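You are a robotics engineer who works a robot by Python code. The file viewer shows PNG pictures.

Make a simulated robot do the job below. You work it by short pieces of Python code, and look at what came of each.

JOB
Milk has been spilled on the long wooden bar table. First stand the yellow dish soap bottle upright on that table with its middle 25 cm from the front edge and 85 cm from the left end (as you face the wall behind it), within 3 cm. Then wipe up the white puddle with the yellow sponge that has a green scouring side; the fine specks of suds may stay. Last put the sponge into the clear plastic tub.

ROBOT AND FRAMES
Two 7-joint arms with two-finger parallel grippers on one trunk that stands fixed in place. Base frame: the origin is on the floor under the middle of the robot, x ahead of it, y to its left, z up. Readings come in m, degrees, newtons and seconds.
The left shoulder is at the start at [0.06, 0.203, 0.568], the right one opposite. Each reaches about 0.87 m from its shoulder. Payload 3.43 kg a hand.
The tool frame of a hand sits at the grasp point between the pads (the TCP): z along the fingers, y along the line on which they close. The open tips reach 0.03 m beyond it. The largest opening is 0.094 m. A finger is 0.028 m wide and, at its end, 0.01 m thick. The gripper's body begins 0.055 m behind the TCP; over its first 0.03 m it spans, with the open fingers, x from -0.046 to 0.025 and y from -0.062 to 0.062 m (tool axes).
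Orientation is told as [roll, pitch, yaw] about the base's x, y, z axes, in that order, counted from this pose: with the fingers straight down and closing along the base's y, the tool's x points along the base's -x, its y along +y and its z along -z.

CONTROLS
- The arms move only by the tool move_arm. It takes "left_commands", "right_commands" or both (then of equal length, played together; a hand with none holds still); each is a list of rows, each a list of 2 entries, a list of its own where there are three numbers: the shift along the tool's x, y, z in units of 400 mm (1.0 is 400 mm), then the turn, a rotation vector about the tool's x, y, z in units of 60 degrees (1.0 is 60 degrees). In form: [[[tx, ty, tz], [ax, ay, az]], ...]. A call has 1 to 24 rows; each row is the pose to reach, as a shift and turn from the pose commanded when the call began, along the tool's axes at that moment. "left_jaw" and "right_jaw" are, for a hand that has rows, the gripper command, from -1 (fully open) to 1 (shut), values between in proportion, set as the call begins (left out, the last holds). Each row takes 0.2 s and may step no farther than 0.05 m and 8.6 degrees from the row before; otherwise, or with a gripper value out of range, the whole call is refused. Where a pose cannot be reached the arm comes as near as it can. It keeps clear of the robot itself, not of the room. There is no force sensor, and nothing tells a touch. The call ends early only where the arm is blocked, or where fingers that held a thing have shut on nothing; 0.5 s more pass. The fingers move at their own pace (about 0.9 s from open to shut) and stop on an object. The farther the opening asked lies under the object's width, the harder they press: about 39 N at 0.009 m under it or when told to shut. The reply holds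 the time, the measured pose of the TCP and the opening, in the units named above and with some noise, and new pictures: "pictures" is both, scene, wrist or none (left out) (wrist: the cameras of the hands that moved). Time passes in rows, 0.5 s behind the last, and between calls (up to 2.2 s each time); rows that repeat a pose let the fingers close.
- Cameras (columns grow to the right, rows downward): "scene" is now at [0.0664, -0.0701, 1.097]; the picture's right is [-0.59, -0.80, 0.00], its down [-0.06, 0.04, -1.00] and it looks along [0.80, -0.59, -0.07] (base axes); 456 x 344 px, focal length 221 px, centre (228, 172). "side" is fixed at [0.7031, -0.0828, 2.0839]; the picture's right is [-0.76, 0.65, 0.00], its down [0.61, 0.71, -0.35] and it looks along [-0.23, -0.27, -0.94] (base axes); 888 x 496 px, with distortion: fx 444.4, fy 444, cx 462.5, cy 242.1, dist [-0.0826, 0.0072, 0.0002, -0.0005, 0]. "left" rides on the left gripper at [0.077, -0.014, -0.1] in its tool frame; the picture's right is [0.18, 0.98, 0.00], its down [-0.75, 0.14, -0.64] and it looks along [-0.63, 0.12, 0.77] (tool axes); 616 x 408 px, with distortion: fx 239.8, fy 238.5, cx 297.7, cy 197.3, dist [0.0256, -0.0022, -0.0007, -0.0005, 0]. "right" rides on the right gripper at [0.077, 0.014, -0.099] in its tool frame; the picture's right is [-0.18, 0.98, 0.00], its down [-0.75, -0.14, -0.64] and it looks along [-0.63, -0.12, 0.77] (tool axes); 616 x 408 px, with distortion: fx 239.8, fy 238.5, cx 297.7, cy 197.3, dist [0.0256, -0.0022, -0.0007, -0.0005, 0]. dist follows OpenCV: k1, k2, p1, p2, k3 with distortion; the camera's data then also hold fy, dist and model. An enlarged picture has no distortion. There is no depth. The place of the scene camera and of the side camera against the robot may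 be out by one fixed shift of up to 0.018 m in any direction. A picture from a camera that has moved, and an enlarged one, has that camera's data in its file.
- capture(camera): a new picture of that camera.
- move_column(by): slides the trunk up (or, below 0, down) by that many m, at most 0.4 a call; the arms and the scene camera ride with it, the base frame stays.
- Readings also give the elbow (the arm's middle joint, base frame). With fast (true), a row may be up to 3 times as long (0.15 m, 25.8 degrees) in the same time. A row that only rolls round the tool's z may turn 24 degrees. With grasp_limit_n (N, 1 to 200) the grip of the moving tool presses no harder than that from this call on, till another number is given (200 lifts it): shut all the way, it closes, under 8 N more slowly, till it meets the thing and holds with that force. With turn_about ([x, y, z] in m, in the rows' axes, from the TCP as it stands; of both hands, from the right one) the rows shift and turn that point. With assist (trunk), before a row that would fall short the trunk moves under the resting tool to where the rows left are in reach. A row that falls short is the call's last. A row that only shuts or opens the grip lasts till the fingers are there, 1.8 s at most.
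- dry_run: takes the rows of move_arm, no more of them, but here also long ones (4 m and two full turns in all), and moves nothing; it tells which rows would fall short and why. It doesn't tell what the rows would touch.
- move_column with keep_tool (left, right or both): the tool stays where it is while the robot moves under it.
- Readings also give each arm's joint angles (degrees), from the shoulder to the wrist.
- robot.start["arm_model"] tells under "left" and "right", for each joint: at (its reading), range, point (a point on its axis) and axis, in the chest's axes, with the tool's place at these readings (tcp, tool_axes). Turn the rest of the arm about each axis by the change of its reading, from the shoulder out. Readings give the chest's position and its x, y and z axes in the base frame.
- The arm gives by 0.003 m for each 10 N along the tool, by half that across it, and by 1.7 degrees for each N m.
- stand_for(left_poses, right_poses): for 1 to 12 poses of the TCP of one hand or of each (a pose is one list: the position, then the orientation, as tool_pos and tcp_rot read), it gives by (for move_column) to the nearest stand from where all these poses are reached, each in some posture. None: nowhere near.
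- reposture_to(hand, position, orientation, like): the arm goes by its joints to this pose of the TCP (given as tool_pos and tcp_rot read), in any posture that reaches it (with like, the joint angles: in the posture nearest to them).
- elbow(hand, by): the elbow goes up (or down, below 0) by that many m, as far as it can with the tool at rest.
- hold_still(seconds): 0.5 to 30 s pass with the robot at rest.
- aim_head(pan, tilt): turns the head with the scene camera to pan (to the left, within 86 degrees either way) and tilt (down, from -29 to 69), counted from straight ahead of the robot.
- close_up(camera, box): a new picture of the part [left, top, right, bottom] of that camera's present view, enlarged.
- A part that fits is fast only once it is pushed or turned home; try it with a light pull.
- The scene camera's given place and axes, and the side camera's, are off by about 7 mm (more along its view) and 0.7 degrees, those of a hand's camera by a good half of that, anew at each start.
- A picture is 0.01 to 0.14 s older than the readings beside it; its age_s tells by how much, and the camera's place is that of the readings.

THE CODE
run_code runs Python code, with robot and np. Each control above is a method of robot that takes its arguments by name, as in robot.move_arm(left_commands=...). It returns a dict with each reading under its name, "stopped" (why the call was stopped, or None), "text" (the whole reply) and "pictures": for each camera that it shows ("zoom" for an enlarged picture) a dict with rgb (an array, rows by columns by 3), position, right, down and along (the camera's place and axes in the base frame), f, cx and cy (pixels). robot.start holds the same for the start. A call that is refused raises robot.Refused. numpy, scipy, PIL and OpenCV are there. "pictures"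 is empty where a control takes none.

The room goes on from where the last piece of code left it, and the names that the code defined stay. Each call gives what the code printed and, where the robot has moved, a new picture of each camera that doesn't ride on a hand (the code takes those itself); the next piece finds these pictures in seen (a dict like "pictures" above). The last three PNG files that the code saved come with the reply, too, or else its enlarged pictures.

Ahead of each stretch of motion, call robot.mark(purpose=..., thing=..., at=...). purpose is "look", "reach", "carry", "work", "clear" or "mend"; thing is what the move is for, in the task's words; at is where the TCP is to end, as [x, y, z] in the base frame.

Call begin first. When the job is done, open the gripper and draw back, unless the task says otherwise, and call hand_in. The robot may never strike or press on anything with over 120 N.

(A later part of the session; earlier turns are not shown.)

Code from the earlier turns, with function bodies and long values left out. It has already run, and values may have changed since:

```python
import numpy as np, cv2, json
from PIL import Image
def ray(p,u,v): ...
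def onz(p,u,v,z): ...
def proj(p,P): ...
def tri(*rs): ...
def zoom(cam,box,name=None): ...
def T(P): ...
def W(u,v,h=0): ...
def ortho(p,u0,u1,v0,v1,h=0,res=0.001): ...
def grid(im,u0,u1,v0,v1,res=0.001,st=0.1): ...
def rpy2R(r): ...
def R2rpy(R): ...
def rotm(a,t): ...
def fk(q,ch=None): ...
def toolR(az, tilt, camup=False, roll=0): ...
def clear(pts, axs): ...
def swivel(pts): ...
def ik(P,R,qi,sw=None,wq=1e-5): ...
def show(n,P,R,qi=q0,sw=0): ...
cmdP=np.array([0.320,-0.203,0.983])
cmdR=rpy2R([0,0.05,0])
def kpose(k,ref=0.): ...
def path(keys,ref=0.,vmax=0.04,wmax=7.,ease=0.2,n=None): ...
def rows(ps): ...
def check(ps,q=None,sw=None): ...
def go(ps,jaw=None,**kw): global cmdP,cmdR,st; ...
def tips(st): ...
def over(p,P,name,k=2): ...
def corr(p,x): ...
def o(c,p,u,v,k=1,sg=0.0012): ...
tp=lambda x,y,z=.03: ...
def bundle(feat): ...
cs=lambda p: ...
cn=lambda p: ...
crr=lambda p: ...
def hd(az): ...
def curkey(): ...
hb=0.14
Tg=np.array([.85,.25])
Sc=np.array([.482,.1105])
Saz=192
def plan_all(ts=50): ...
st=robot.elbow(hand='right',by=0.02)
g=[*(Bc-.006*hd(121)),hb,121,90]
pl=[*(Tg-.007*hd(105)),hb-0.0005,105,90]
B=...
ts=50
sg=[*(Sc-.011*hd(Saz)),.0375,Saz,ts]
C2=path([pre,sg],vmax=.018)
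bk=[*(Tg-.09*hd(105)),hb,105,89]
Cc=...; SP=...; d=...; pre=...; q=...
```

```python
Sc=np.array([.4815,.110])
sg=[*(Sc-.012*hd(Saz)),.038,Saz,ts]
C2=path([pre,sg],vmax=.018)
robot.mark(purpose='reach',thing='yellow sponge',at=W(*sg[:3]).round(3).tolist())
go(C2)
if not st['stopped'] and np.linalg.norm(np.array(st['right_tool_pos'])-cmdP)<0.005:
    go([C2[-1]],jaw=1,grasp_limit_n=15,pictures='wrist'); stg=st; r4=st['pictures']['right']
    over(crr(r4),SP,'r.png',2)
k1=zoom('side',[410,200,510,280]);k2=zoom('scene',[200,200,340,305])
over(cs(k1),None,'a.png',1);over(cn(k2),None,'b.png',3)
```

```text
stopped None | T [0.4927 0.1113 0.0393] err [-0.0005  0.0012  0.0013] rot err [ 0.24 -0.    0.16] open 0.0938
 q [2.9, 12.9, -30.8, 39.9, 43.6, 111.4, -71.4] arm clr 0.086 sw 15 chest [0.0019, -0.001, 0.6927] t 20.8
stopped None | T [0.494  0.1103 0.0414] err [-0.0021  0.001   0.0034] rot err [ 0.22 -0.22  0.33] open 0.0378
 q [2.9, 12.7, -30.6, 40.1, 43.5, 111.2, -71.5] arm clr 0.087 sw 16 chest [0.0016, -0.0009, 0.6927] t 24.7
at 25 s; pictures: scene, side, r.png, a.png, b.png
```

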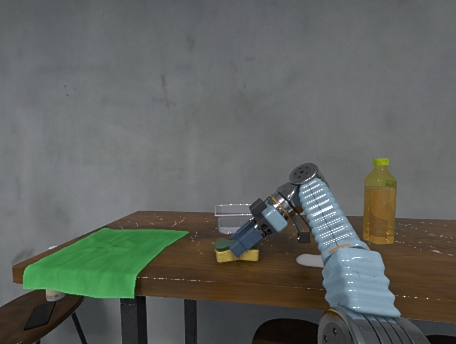

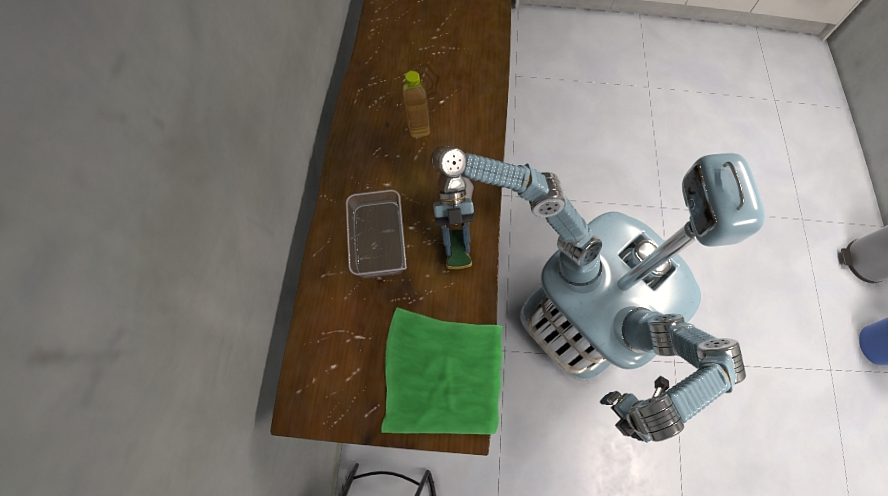

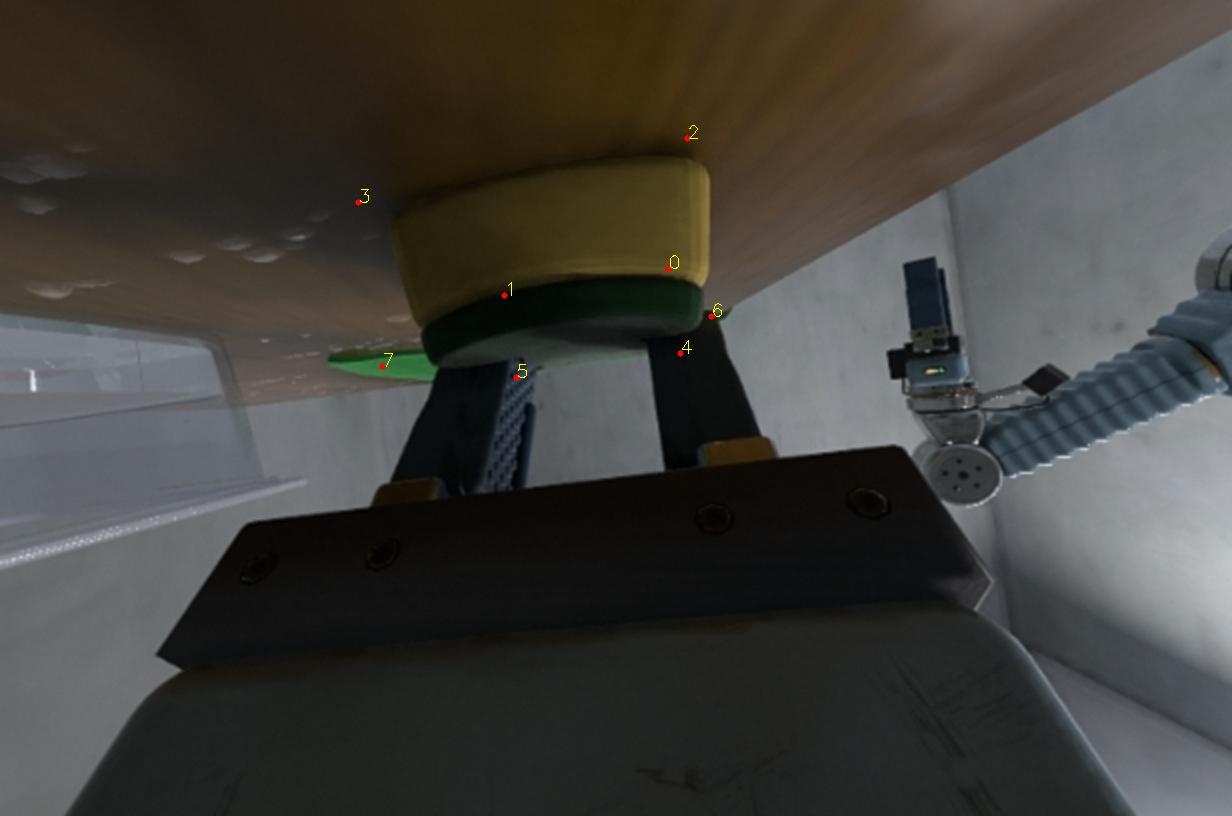

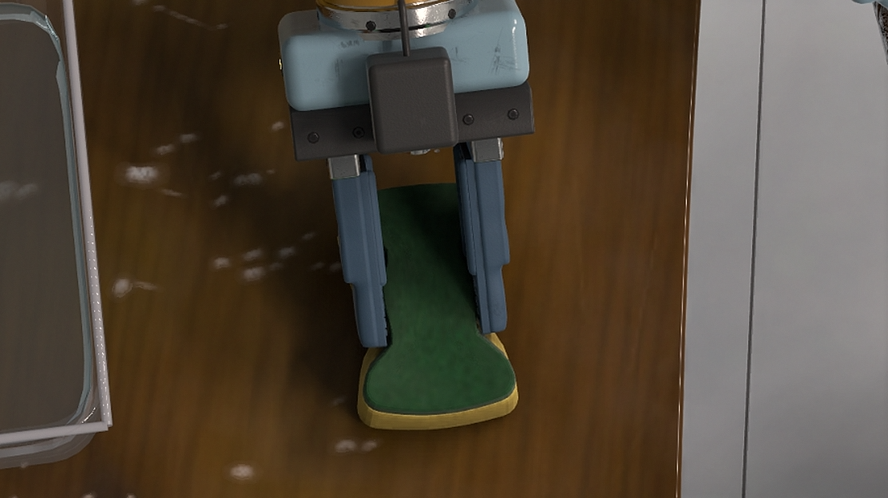

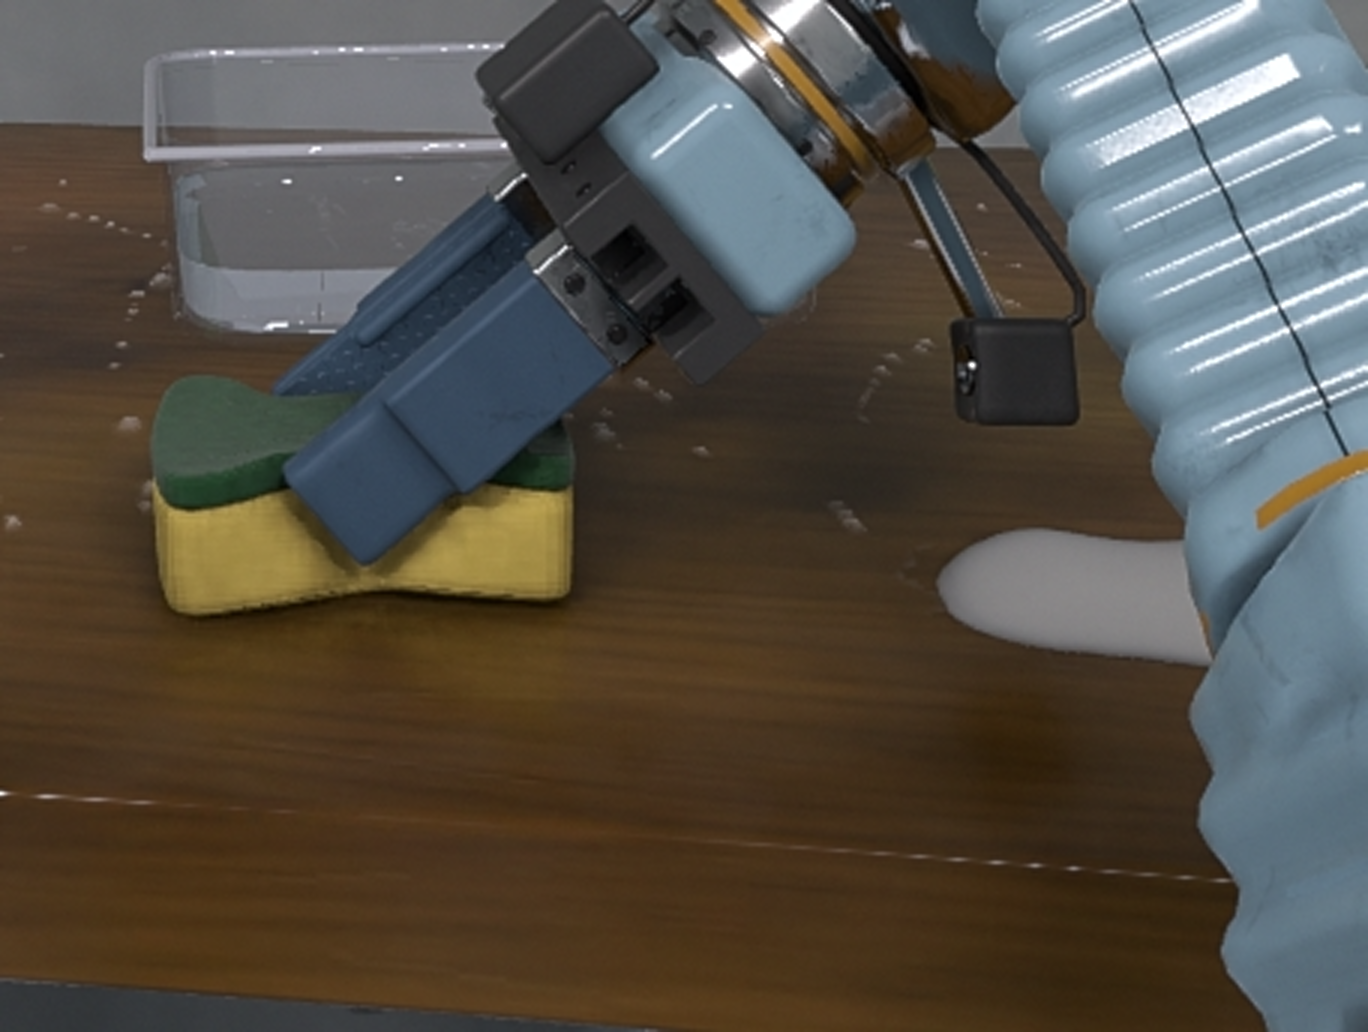

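```python
def sk(u,v,h,az,t=ts): return [*(np.array([u,v])-.012*hd(az)),h,az,t]
waz=100
D=path([sg,sk(.488,.108,.056,Saz-10),sk(.53,.108,.062,140),sk(.565,.113,.046,waz)],wmax=7.5)
q=check(D); d=robot.dry_run(right_commands=rows(D))['text'];print(d)
if d.startswith('every'):
    robot.mark(purpose='carry',thing='yellow sponge',at=D[-1][0].round(3).tolist())
    go(D,jaw=1-2*0.044/0.094,pictures='wrist'); r5=st['pictures']['right']
    k1=zoom('side',[410,160,510,280]);k2=zoom('scene',[205,205,345,310])
    Image.fromarray(r5['rgb'][::-1,::-1]).resize((1232,816),Image.LANCZOS).save('r.png')
    Image.fromarray(grid(ortho(cs(k1),.42,.76,.0,.2,0.0,0.0003),.42,.76,.0,.2,0.0003,0.05)).save('a.png');over(cn(k2),None,'b.png',3)
```

```text
0 [0.495 0.111 0.045] [  1  12 -31  41  41 109 -69] e 0.000 0.0 arm 0.093 sw 17 d 0.644 | tip 0.015 body 0.062 cam 0.032
1 [0.5   0.109 0.056] [ -2   8 -31  44  36 104 -64] e 0.000 0.0 arm 0.108 sw 22 d 0.639 | tip 0.026 body 0.072 cam 0.042
2 [0.506 0.106 0.058] [ -6   2 -28  51  27  96 -58] e 0.000 0.0 arm 0.123 sw 29 d 0.627 | tip 0.028 body 0.074 cam 0.045
3 [0.512 0.105 0.06 ] [ -8  -3 -25  57  19  88 -51] e 0.000 0.0 arm 0.133 sw 36 d 0.615 | tip 0.030 body 0.076 cam 0.046
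4 [0.52  0.103 0.061] [ -9  -7 -20  62  11  83 -43] e 0.000 0.0 arm 0.142 sw 41 d 0.604 | tip 0.031 body 0.077 cam 0.047
5 [0.527 0.101 0.061] [ -8 -10 -16  66   4  78 -35] e 0.000 0.0 arm 0.151 sw 45 d 0.594 | tip 0.031 body 0.078 cam 0.048
6 [0.534 0.101 0.062] [ -6 -13 -11  69  -3  74 -27] e 0.000 0.0 arm 0.159 sw 47 d 0.585 | tip 0.032 body 0.078 cam 0.049
7 [0.54  0.1   0.062] [ -3 -15  -7  72  -9  71 -18] e 0.000 0.0 arm 0.166 sw 47 d 0.576 | tip 0.032 body 0.078 cam 0.049
8 [0.546 0.1   0.061] [  0 -16  -2  75 -15  69  -9] e 0.000 0.0 arm 0.173 sw 47 d 0.569 | tip 0.031 body 0.077 cam 0.048
9 [0.551 0.1   0.059] [  3 -17   2  77 -22  67   0] e 0.000 0.0 arm 0.178 sw 45 d 0.561 | tip 0.029 body 0.075 cam 0.046
10 [0.556 0.1   0.056] [  6 -18   6  80 -28  67   8] e 0.000 0.0 arm 0.181 sw 43 d 0.554 | tip 0.026 body 0.072 cam 0.044
11 [0.561 0.101 0.052] [ 10 -18  10  82 -33  67  17] e 0.000 0.0 arm 0.182 sw 40 d 0.548 | tip 0.022 body 0.068 cam 0.042
12 [0.565 0.101 0.048] [ 12 -18  14  83 -38  68  25] e 0.000 0.0 arm 0.182 sw 37 d 0.543 | tip 0.018 body 0.064 cam 0.040
13 [0.567 0.101 0.046] [ 14 -18  15  83 -40  69  29] e 0.000 0.0 arm 0.181 sw 36 d 0.541 | tip 0.016 body 0.062 cam 0.039
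every row is in reach
stopped None | T [0.5667 0.1008 0.0481] err [-0.0001  0.0005  0.0021] rot err [-0.28 -0.17  0.15] open 0.0447
 q [8.9, -17.5, 12.8, 83.0, -42.9, 70.4, 30.0] arm clr 0.183 sw 39 chest [0.0014, -0.0009, 0.6927] t 28.0
at 28 s; pictures: scene, side, r.png, a.png, b.png
```

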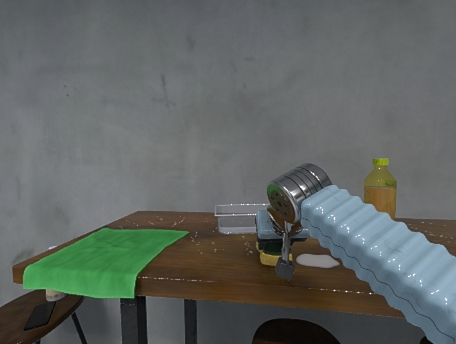

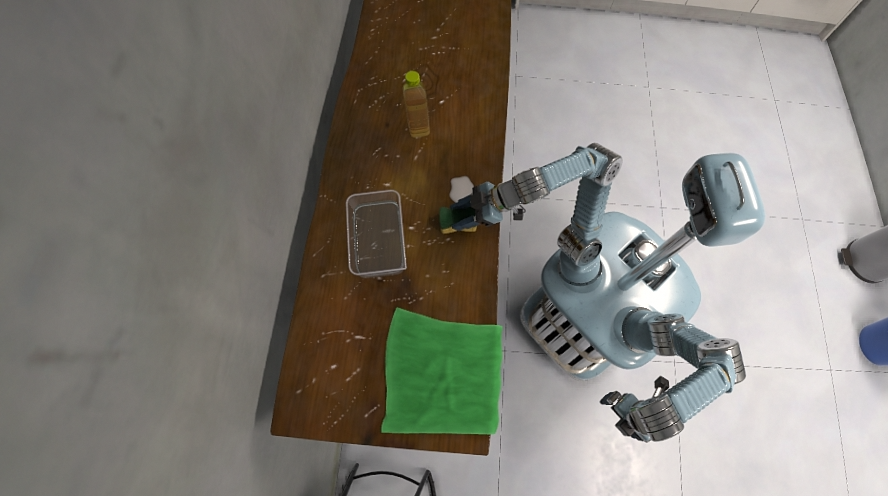

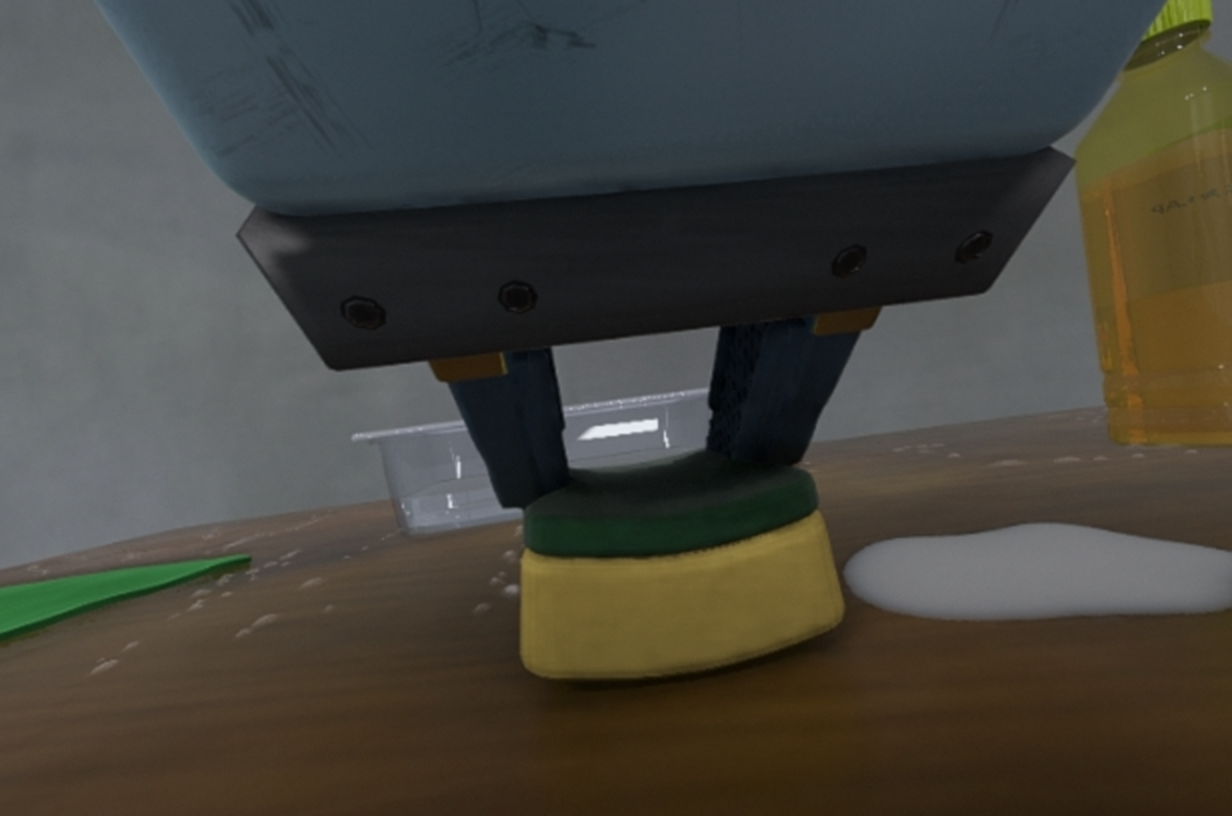

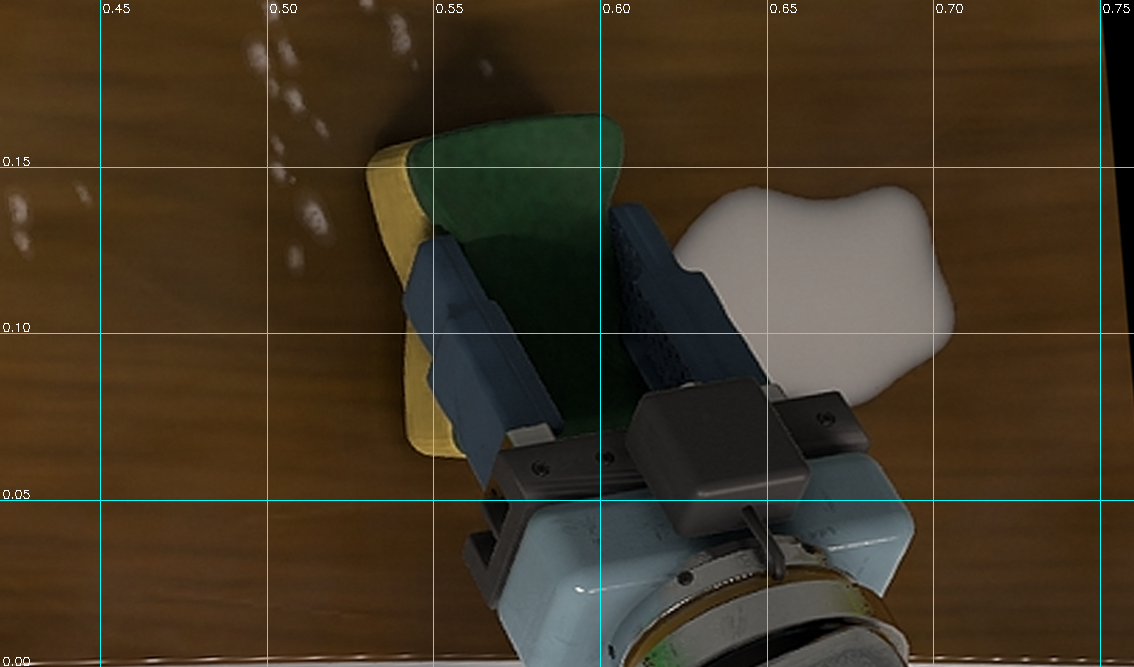

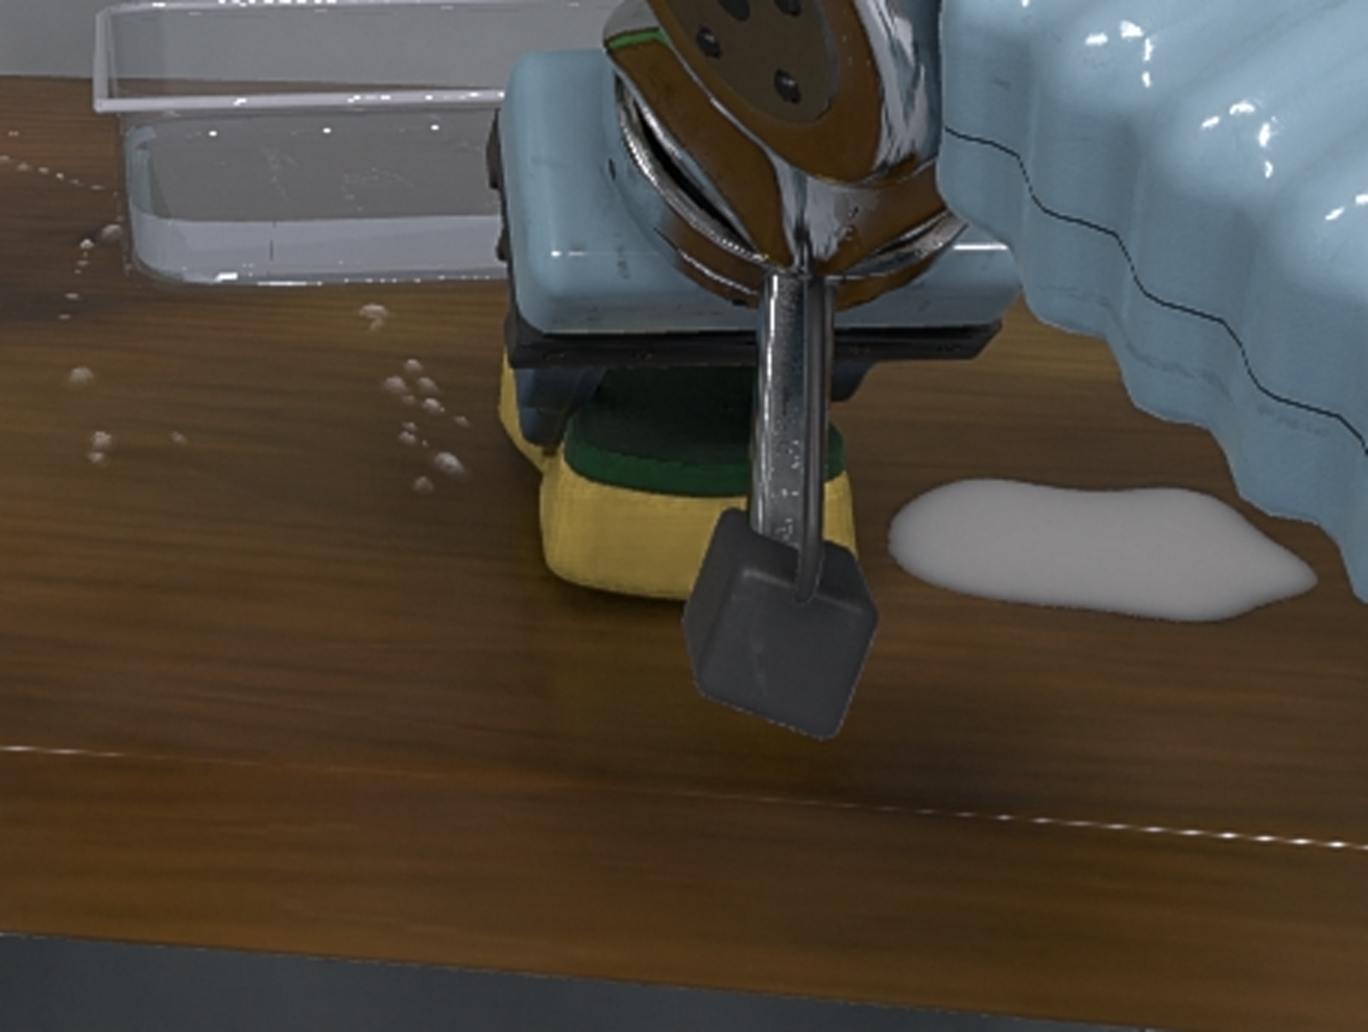

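```python
hw=0.0355
def look(u0=.5,u1=.85):
    global k1,k2,rr
    rr=robot.capture(camera='right')['pictures']['right']
    k1=zoom('side',[410,130,510,250]);k2=zoom('scene',[245,205,385,310])
    Image.fromarray(rr['rgb'][::-1,::-1][170:]).resize((1848,714),Image.LANCZOS).save('r.png')
    Image.fromarray(grid(ortho(cs(k1),u0,u1,-.01,.22,0.0,0.0003),u0,u1,-.01,.22,0.0003,0.1)).save('a.png');over(cn(k2),None,'b.png',3)
Wp=path([sk(.565,.113,.046,waz),sk(.577,.112,hw+.001,99),sk(.60,.111,hw,96),sk(.66,.111,hw,93),sk(.715,.111,hw,92)],n=24)
print(robot.dry_run(right_commands=rows(Wp))['text'])
robot.mark(purpose='work',thing='white puddle',at=Wp[-1][0].round(3).tolist())
go(Wp); look()
```

```text
every row is in reach
stopped None | T [0.714  0.0985 0.0378] err [0.0006 0.0013 0.0023] rot err [ 0.19 -0.18  0.21] open 0.0451
 q [9.5, -28.0, -3.2, 85.3, -39.0, 68.4, 18.5] arm clr 0.181 sw 52 chest [0.0013, -0.0002, 0.6935] t 33.1
at 33 s; pictures: scene, side, r.png, a.png, b.png
```

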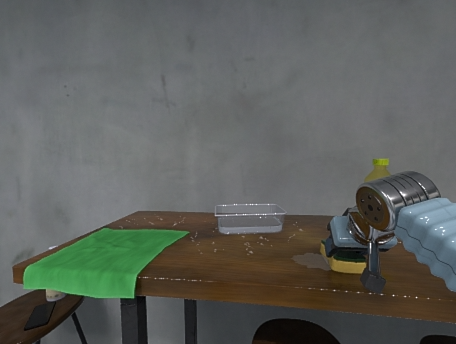

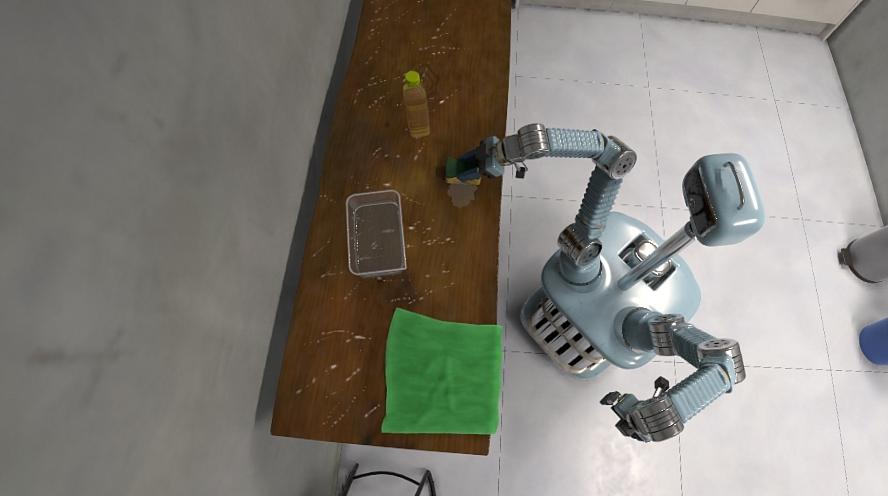

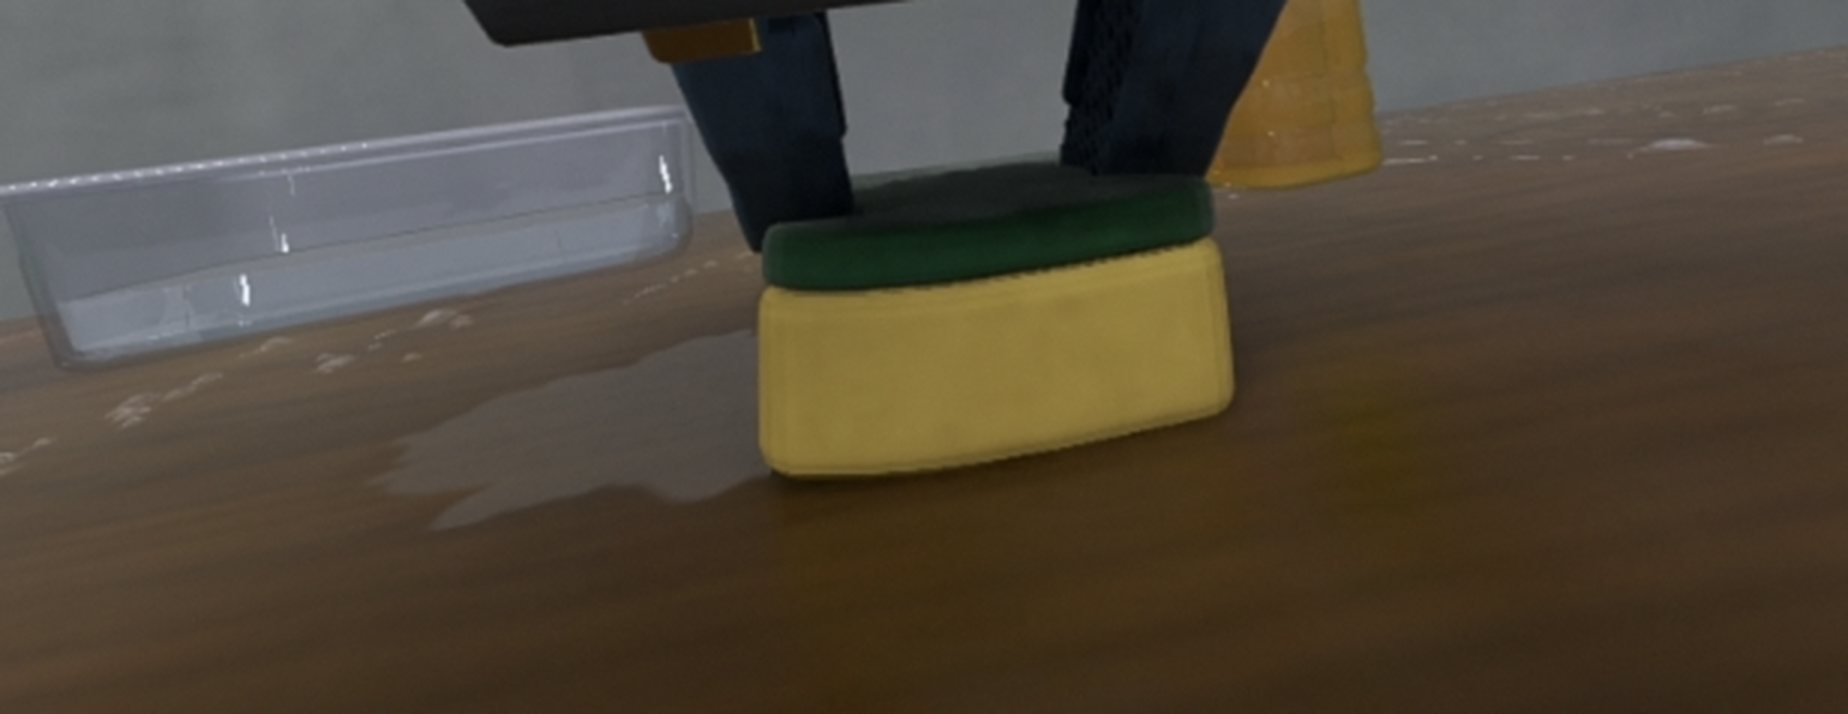

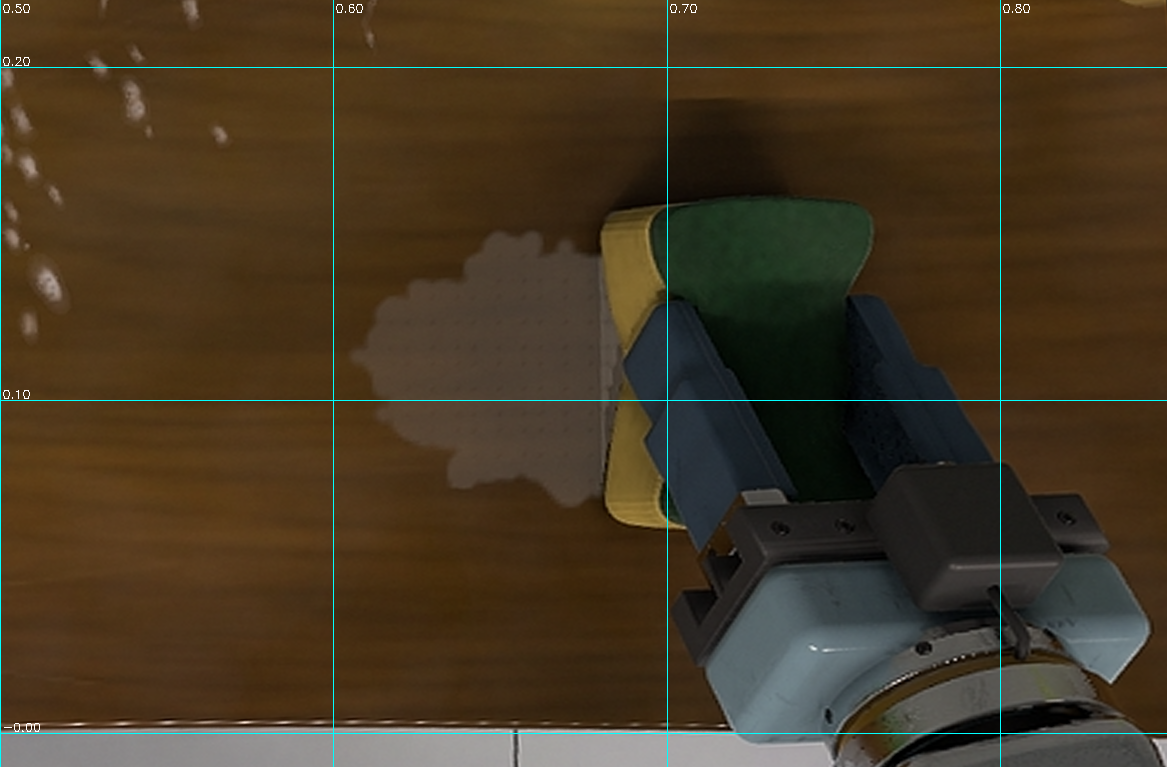

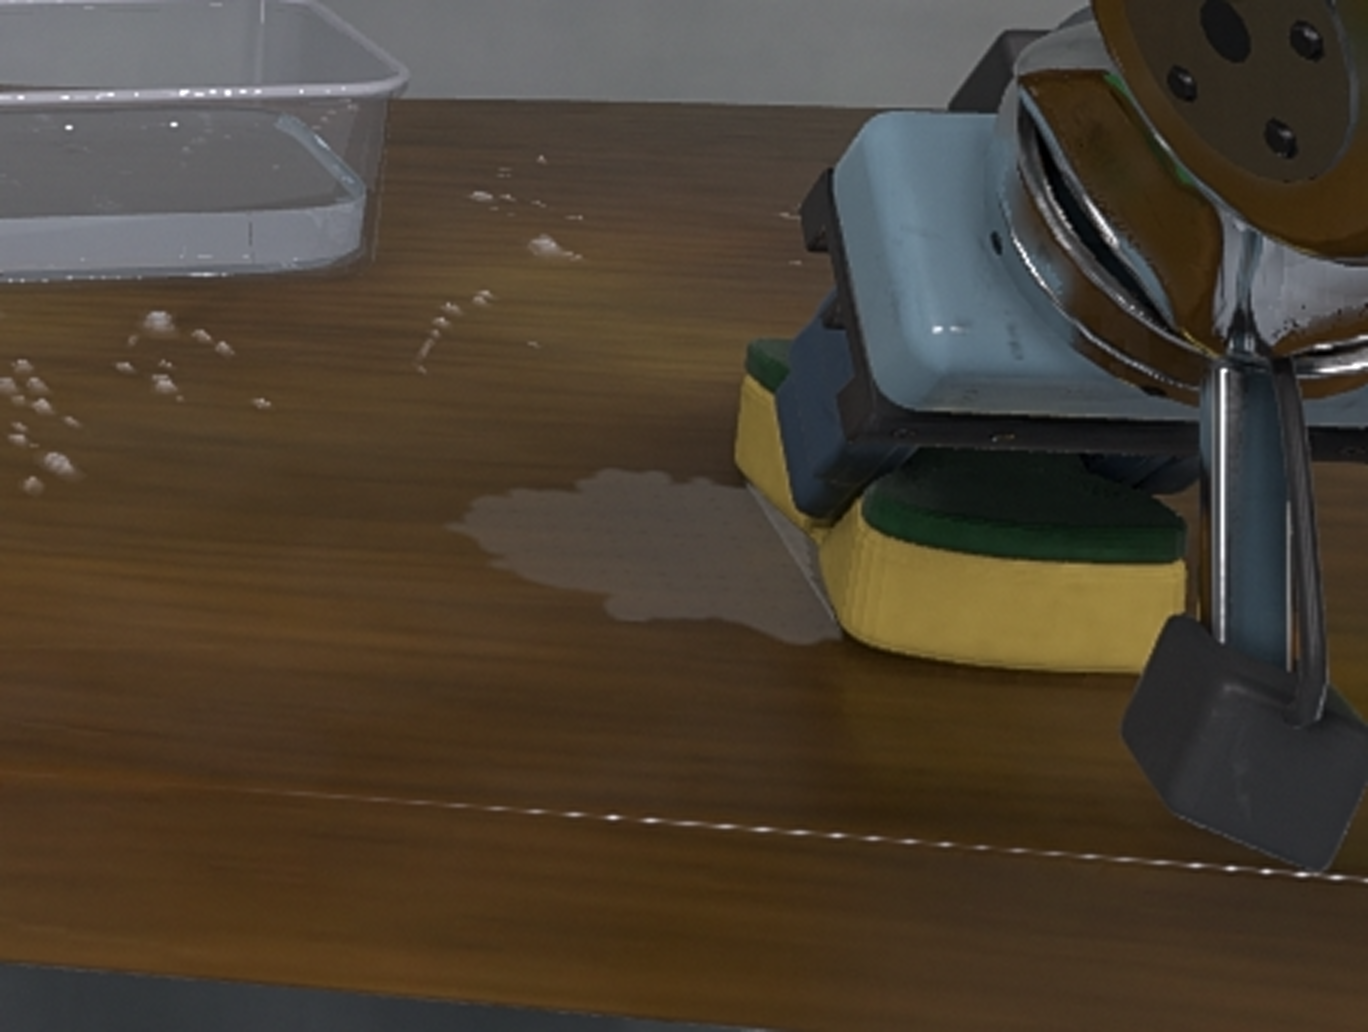

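```python
hw2=0.034
Wp=path([sk(.715,.111,hw,92),sk(.738,.113,hw2,92)],n=4)+path([sk(.738,.113,hw2,92),sk(.572,.113,hw2,94)],n=20)
print(robot.dry_run(right_commands=rows(Wp))['text'])
robot.mark(purpose='work',thing='white puddle',at=Wp[-1][0].round(3).tolist())
go(Wp); look()
```

```text
every row is in reach
stopped None | T [0.5739 0.1    0.0371] err [-0.0015 -0.      0.0031] rot err [-0.14  0.13 -0.43] open 0.0452
 q [11.6, -17.8, 15.2, 85.6, -46.9, 71.4, 37.4] arm clr 0.178 sw 36 chest [0.001, -0.0004, 0.6939] t 38.2
at 38 s; pictures: scene, side, r.png, a.png, b.png
```

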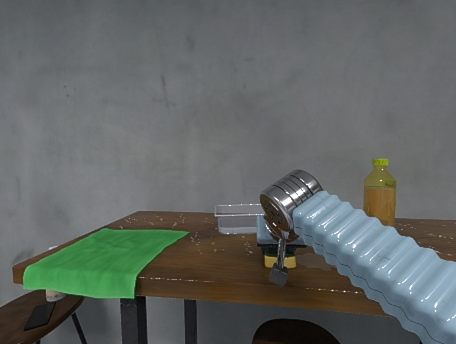

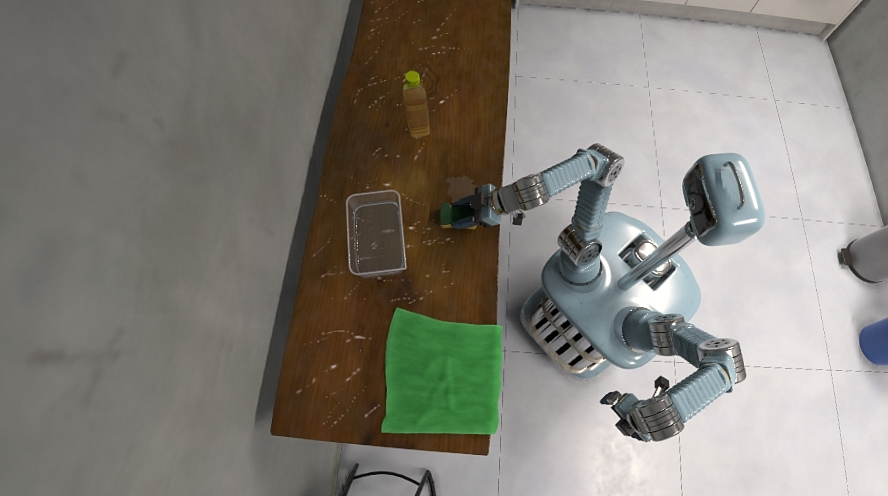

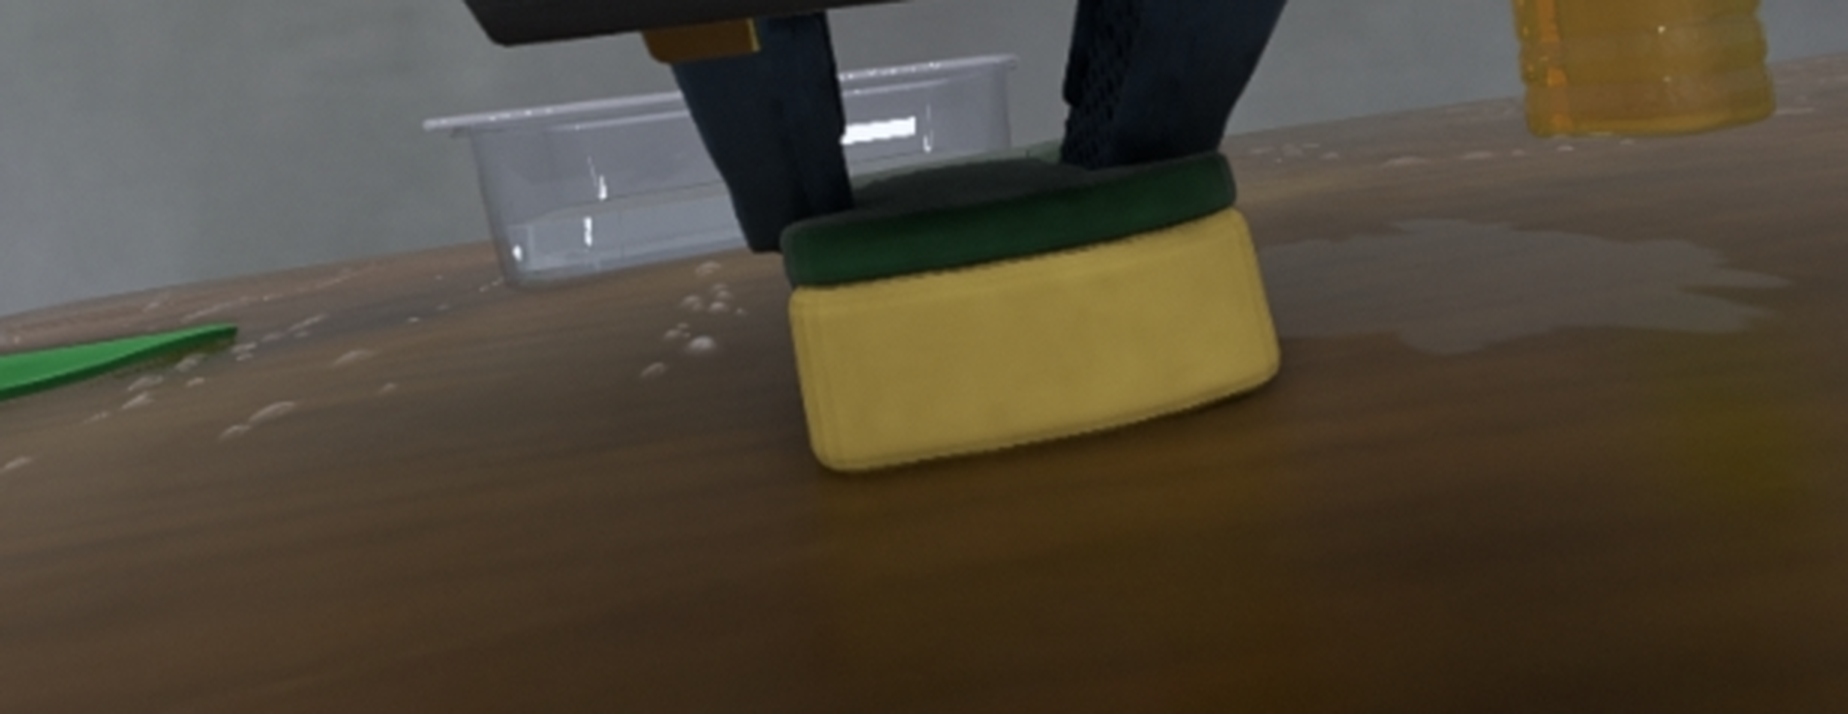

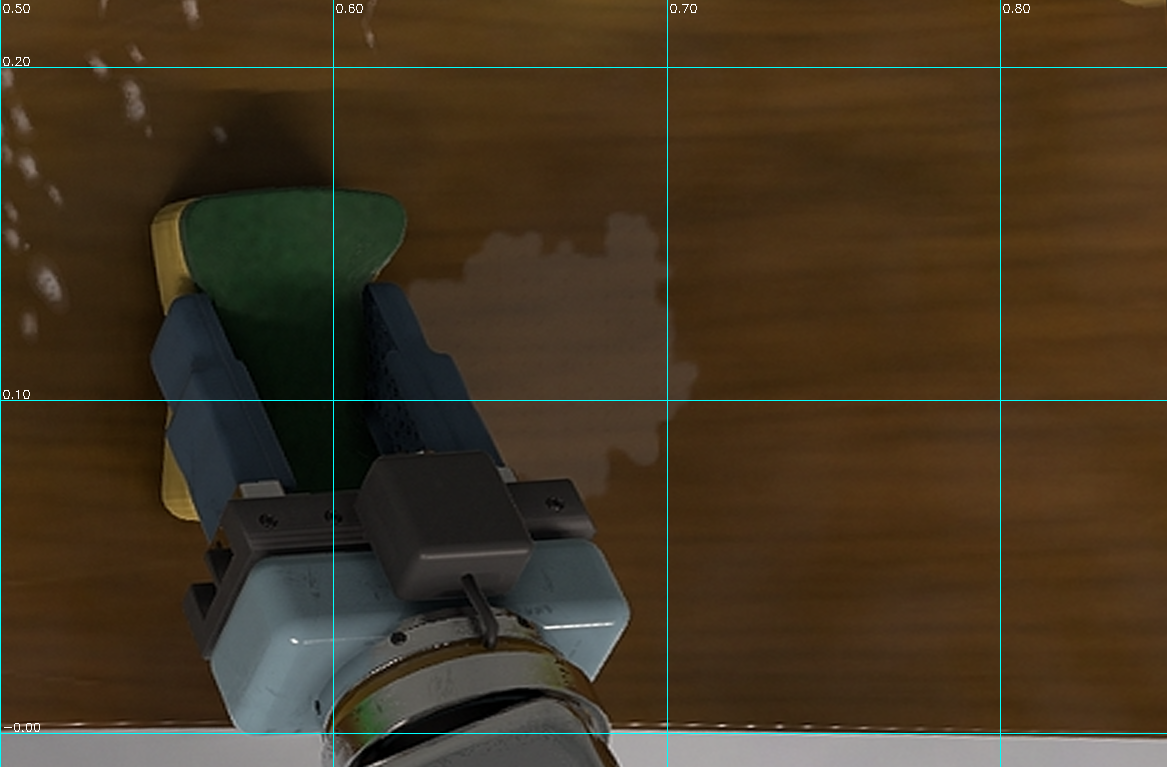

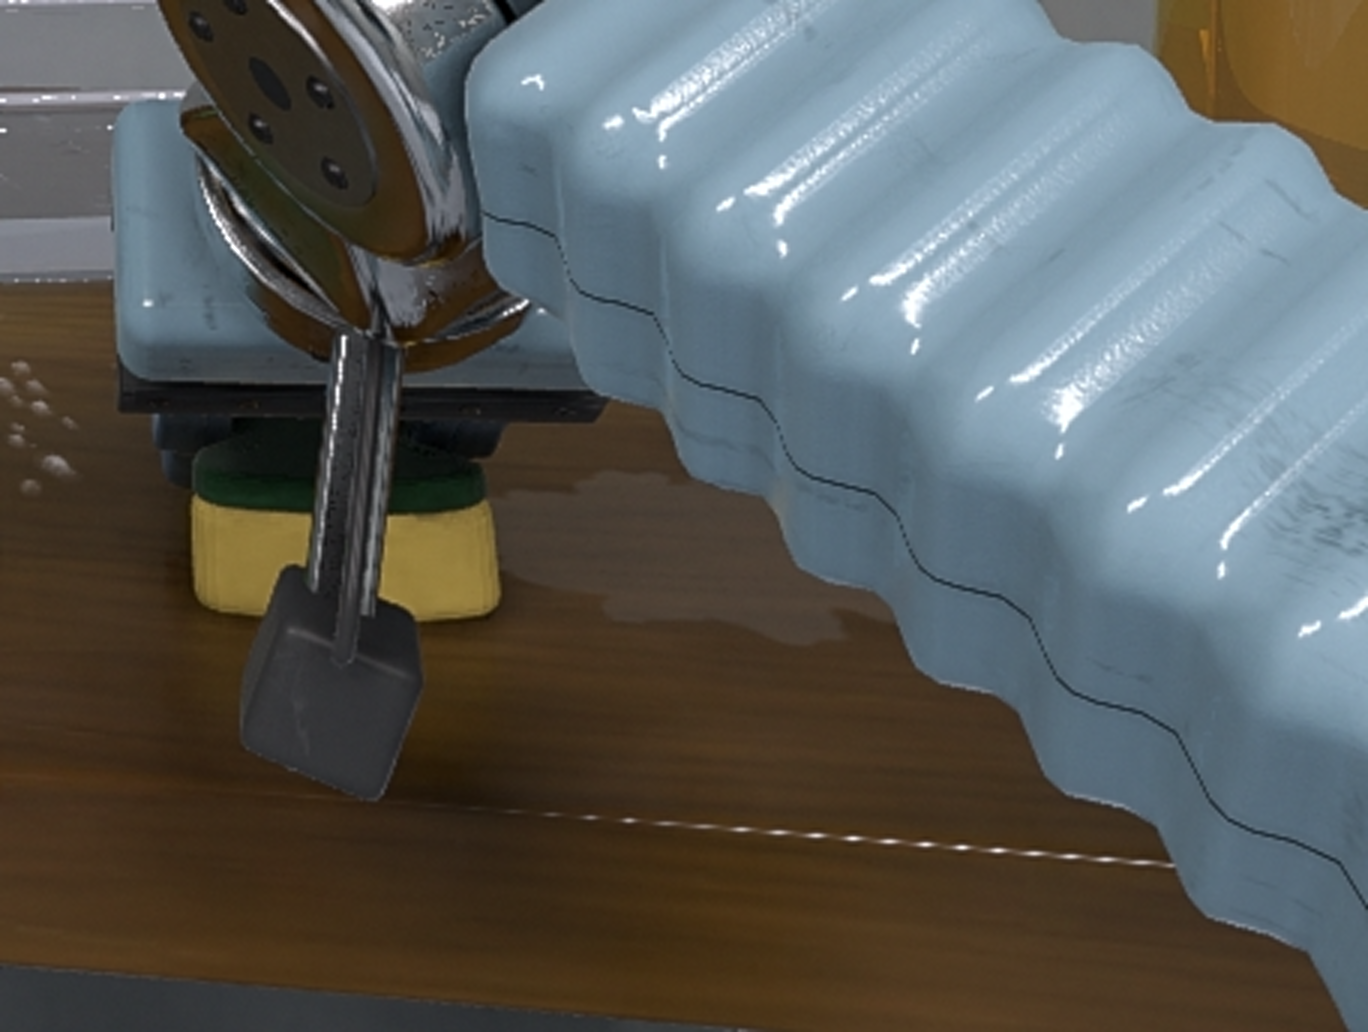

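```python
def film(p):
    im=ortho(cs(p),.6,.76,.05,.18,0,0.001).astype(float)
    f=lambda u0,u1,v0,v1: im[int((.18-v1)*1000):int((.18-v0)*1000),int((u0-.6)*1000):int((u1-.6)*1000)].mean((0,1)).round(1)
    return f(.665,.695,.10,.135),f(.715,.745,.10,.135)
print(film(k1))
Wp=path([sk(.572,.113,hw2,94),sk(.738,.115,hw2,92)],n=12)+path([sk(.738,.115,hw2,92),sk(.572,.111,hw2,94)],n=12)
robot.mark(purpose='work',thing='white puddle',at=Wp[-1][0].round(3).tolist())
go(Wp); look(); print(film(k1))
```

```text
(array([74.2, 57.4, 41.9]), array([67. , 43.5, 17.5]))
stopped None | T [0.5754 0.0966 0.0374] err [-0.0036 -0.      0.0034] rot err [-0.16  0.01 -0.35] open 0.0452
 q [13.3, -18.5, 16.3, 86.3, -45.9, 70.8, 37.0] arm clr 0.179 sw 35 chest [0.0009, -0.0004, 0.6939] t 43.5
(array([68.9, 50.5, 33.1]), array([67.1, 43.6, 17.5]))
at 43 s; pictures: scene, side, r.png, a.png, b.png
```

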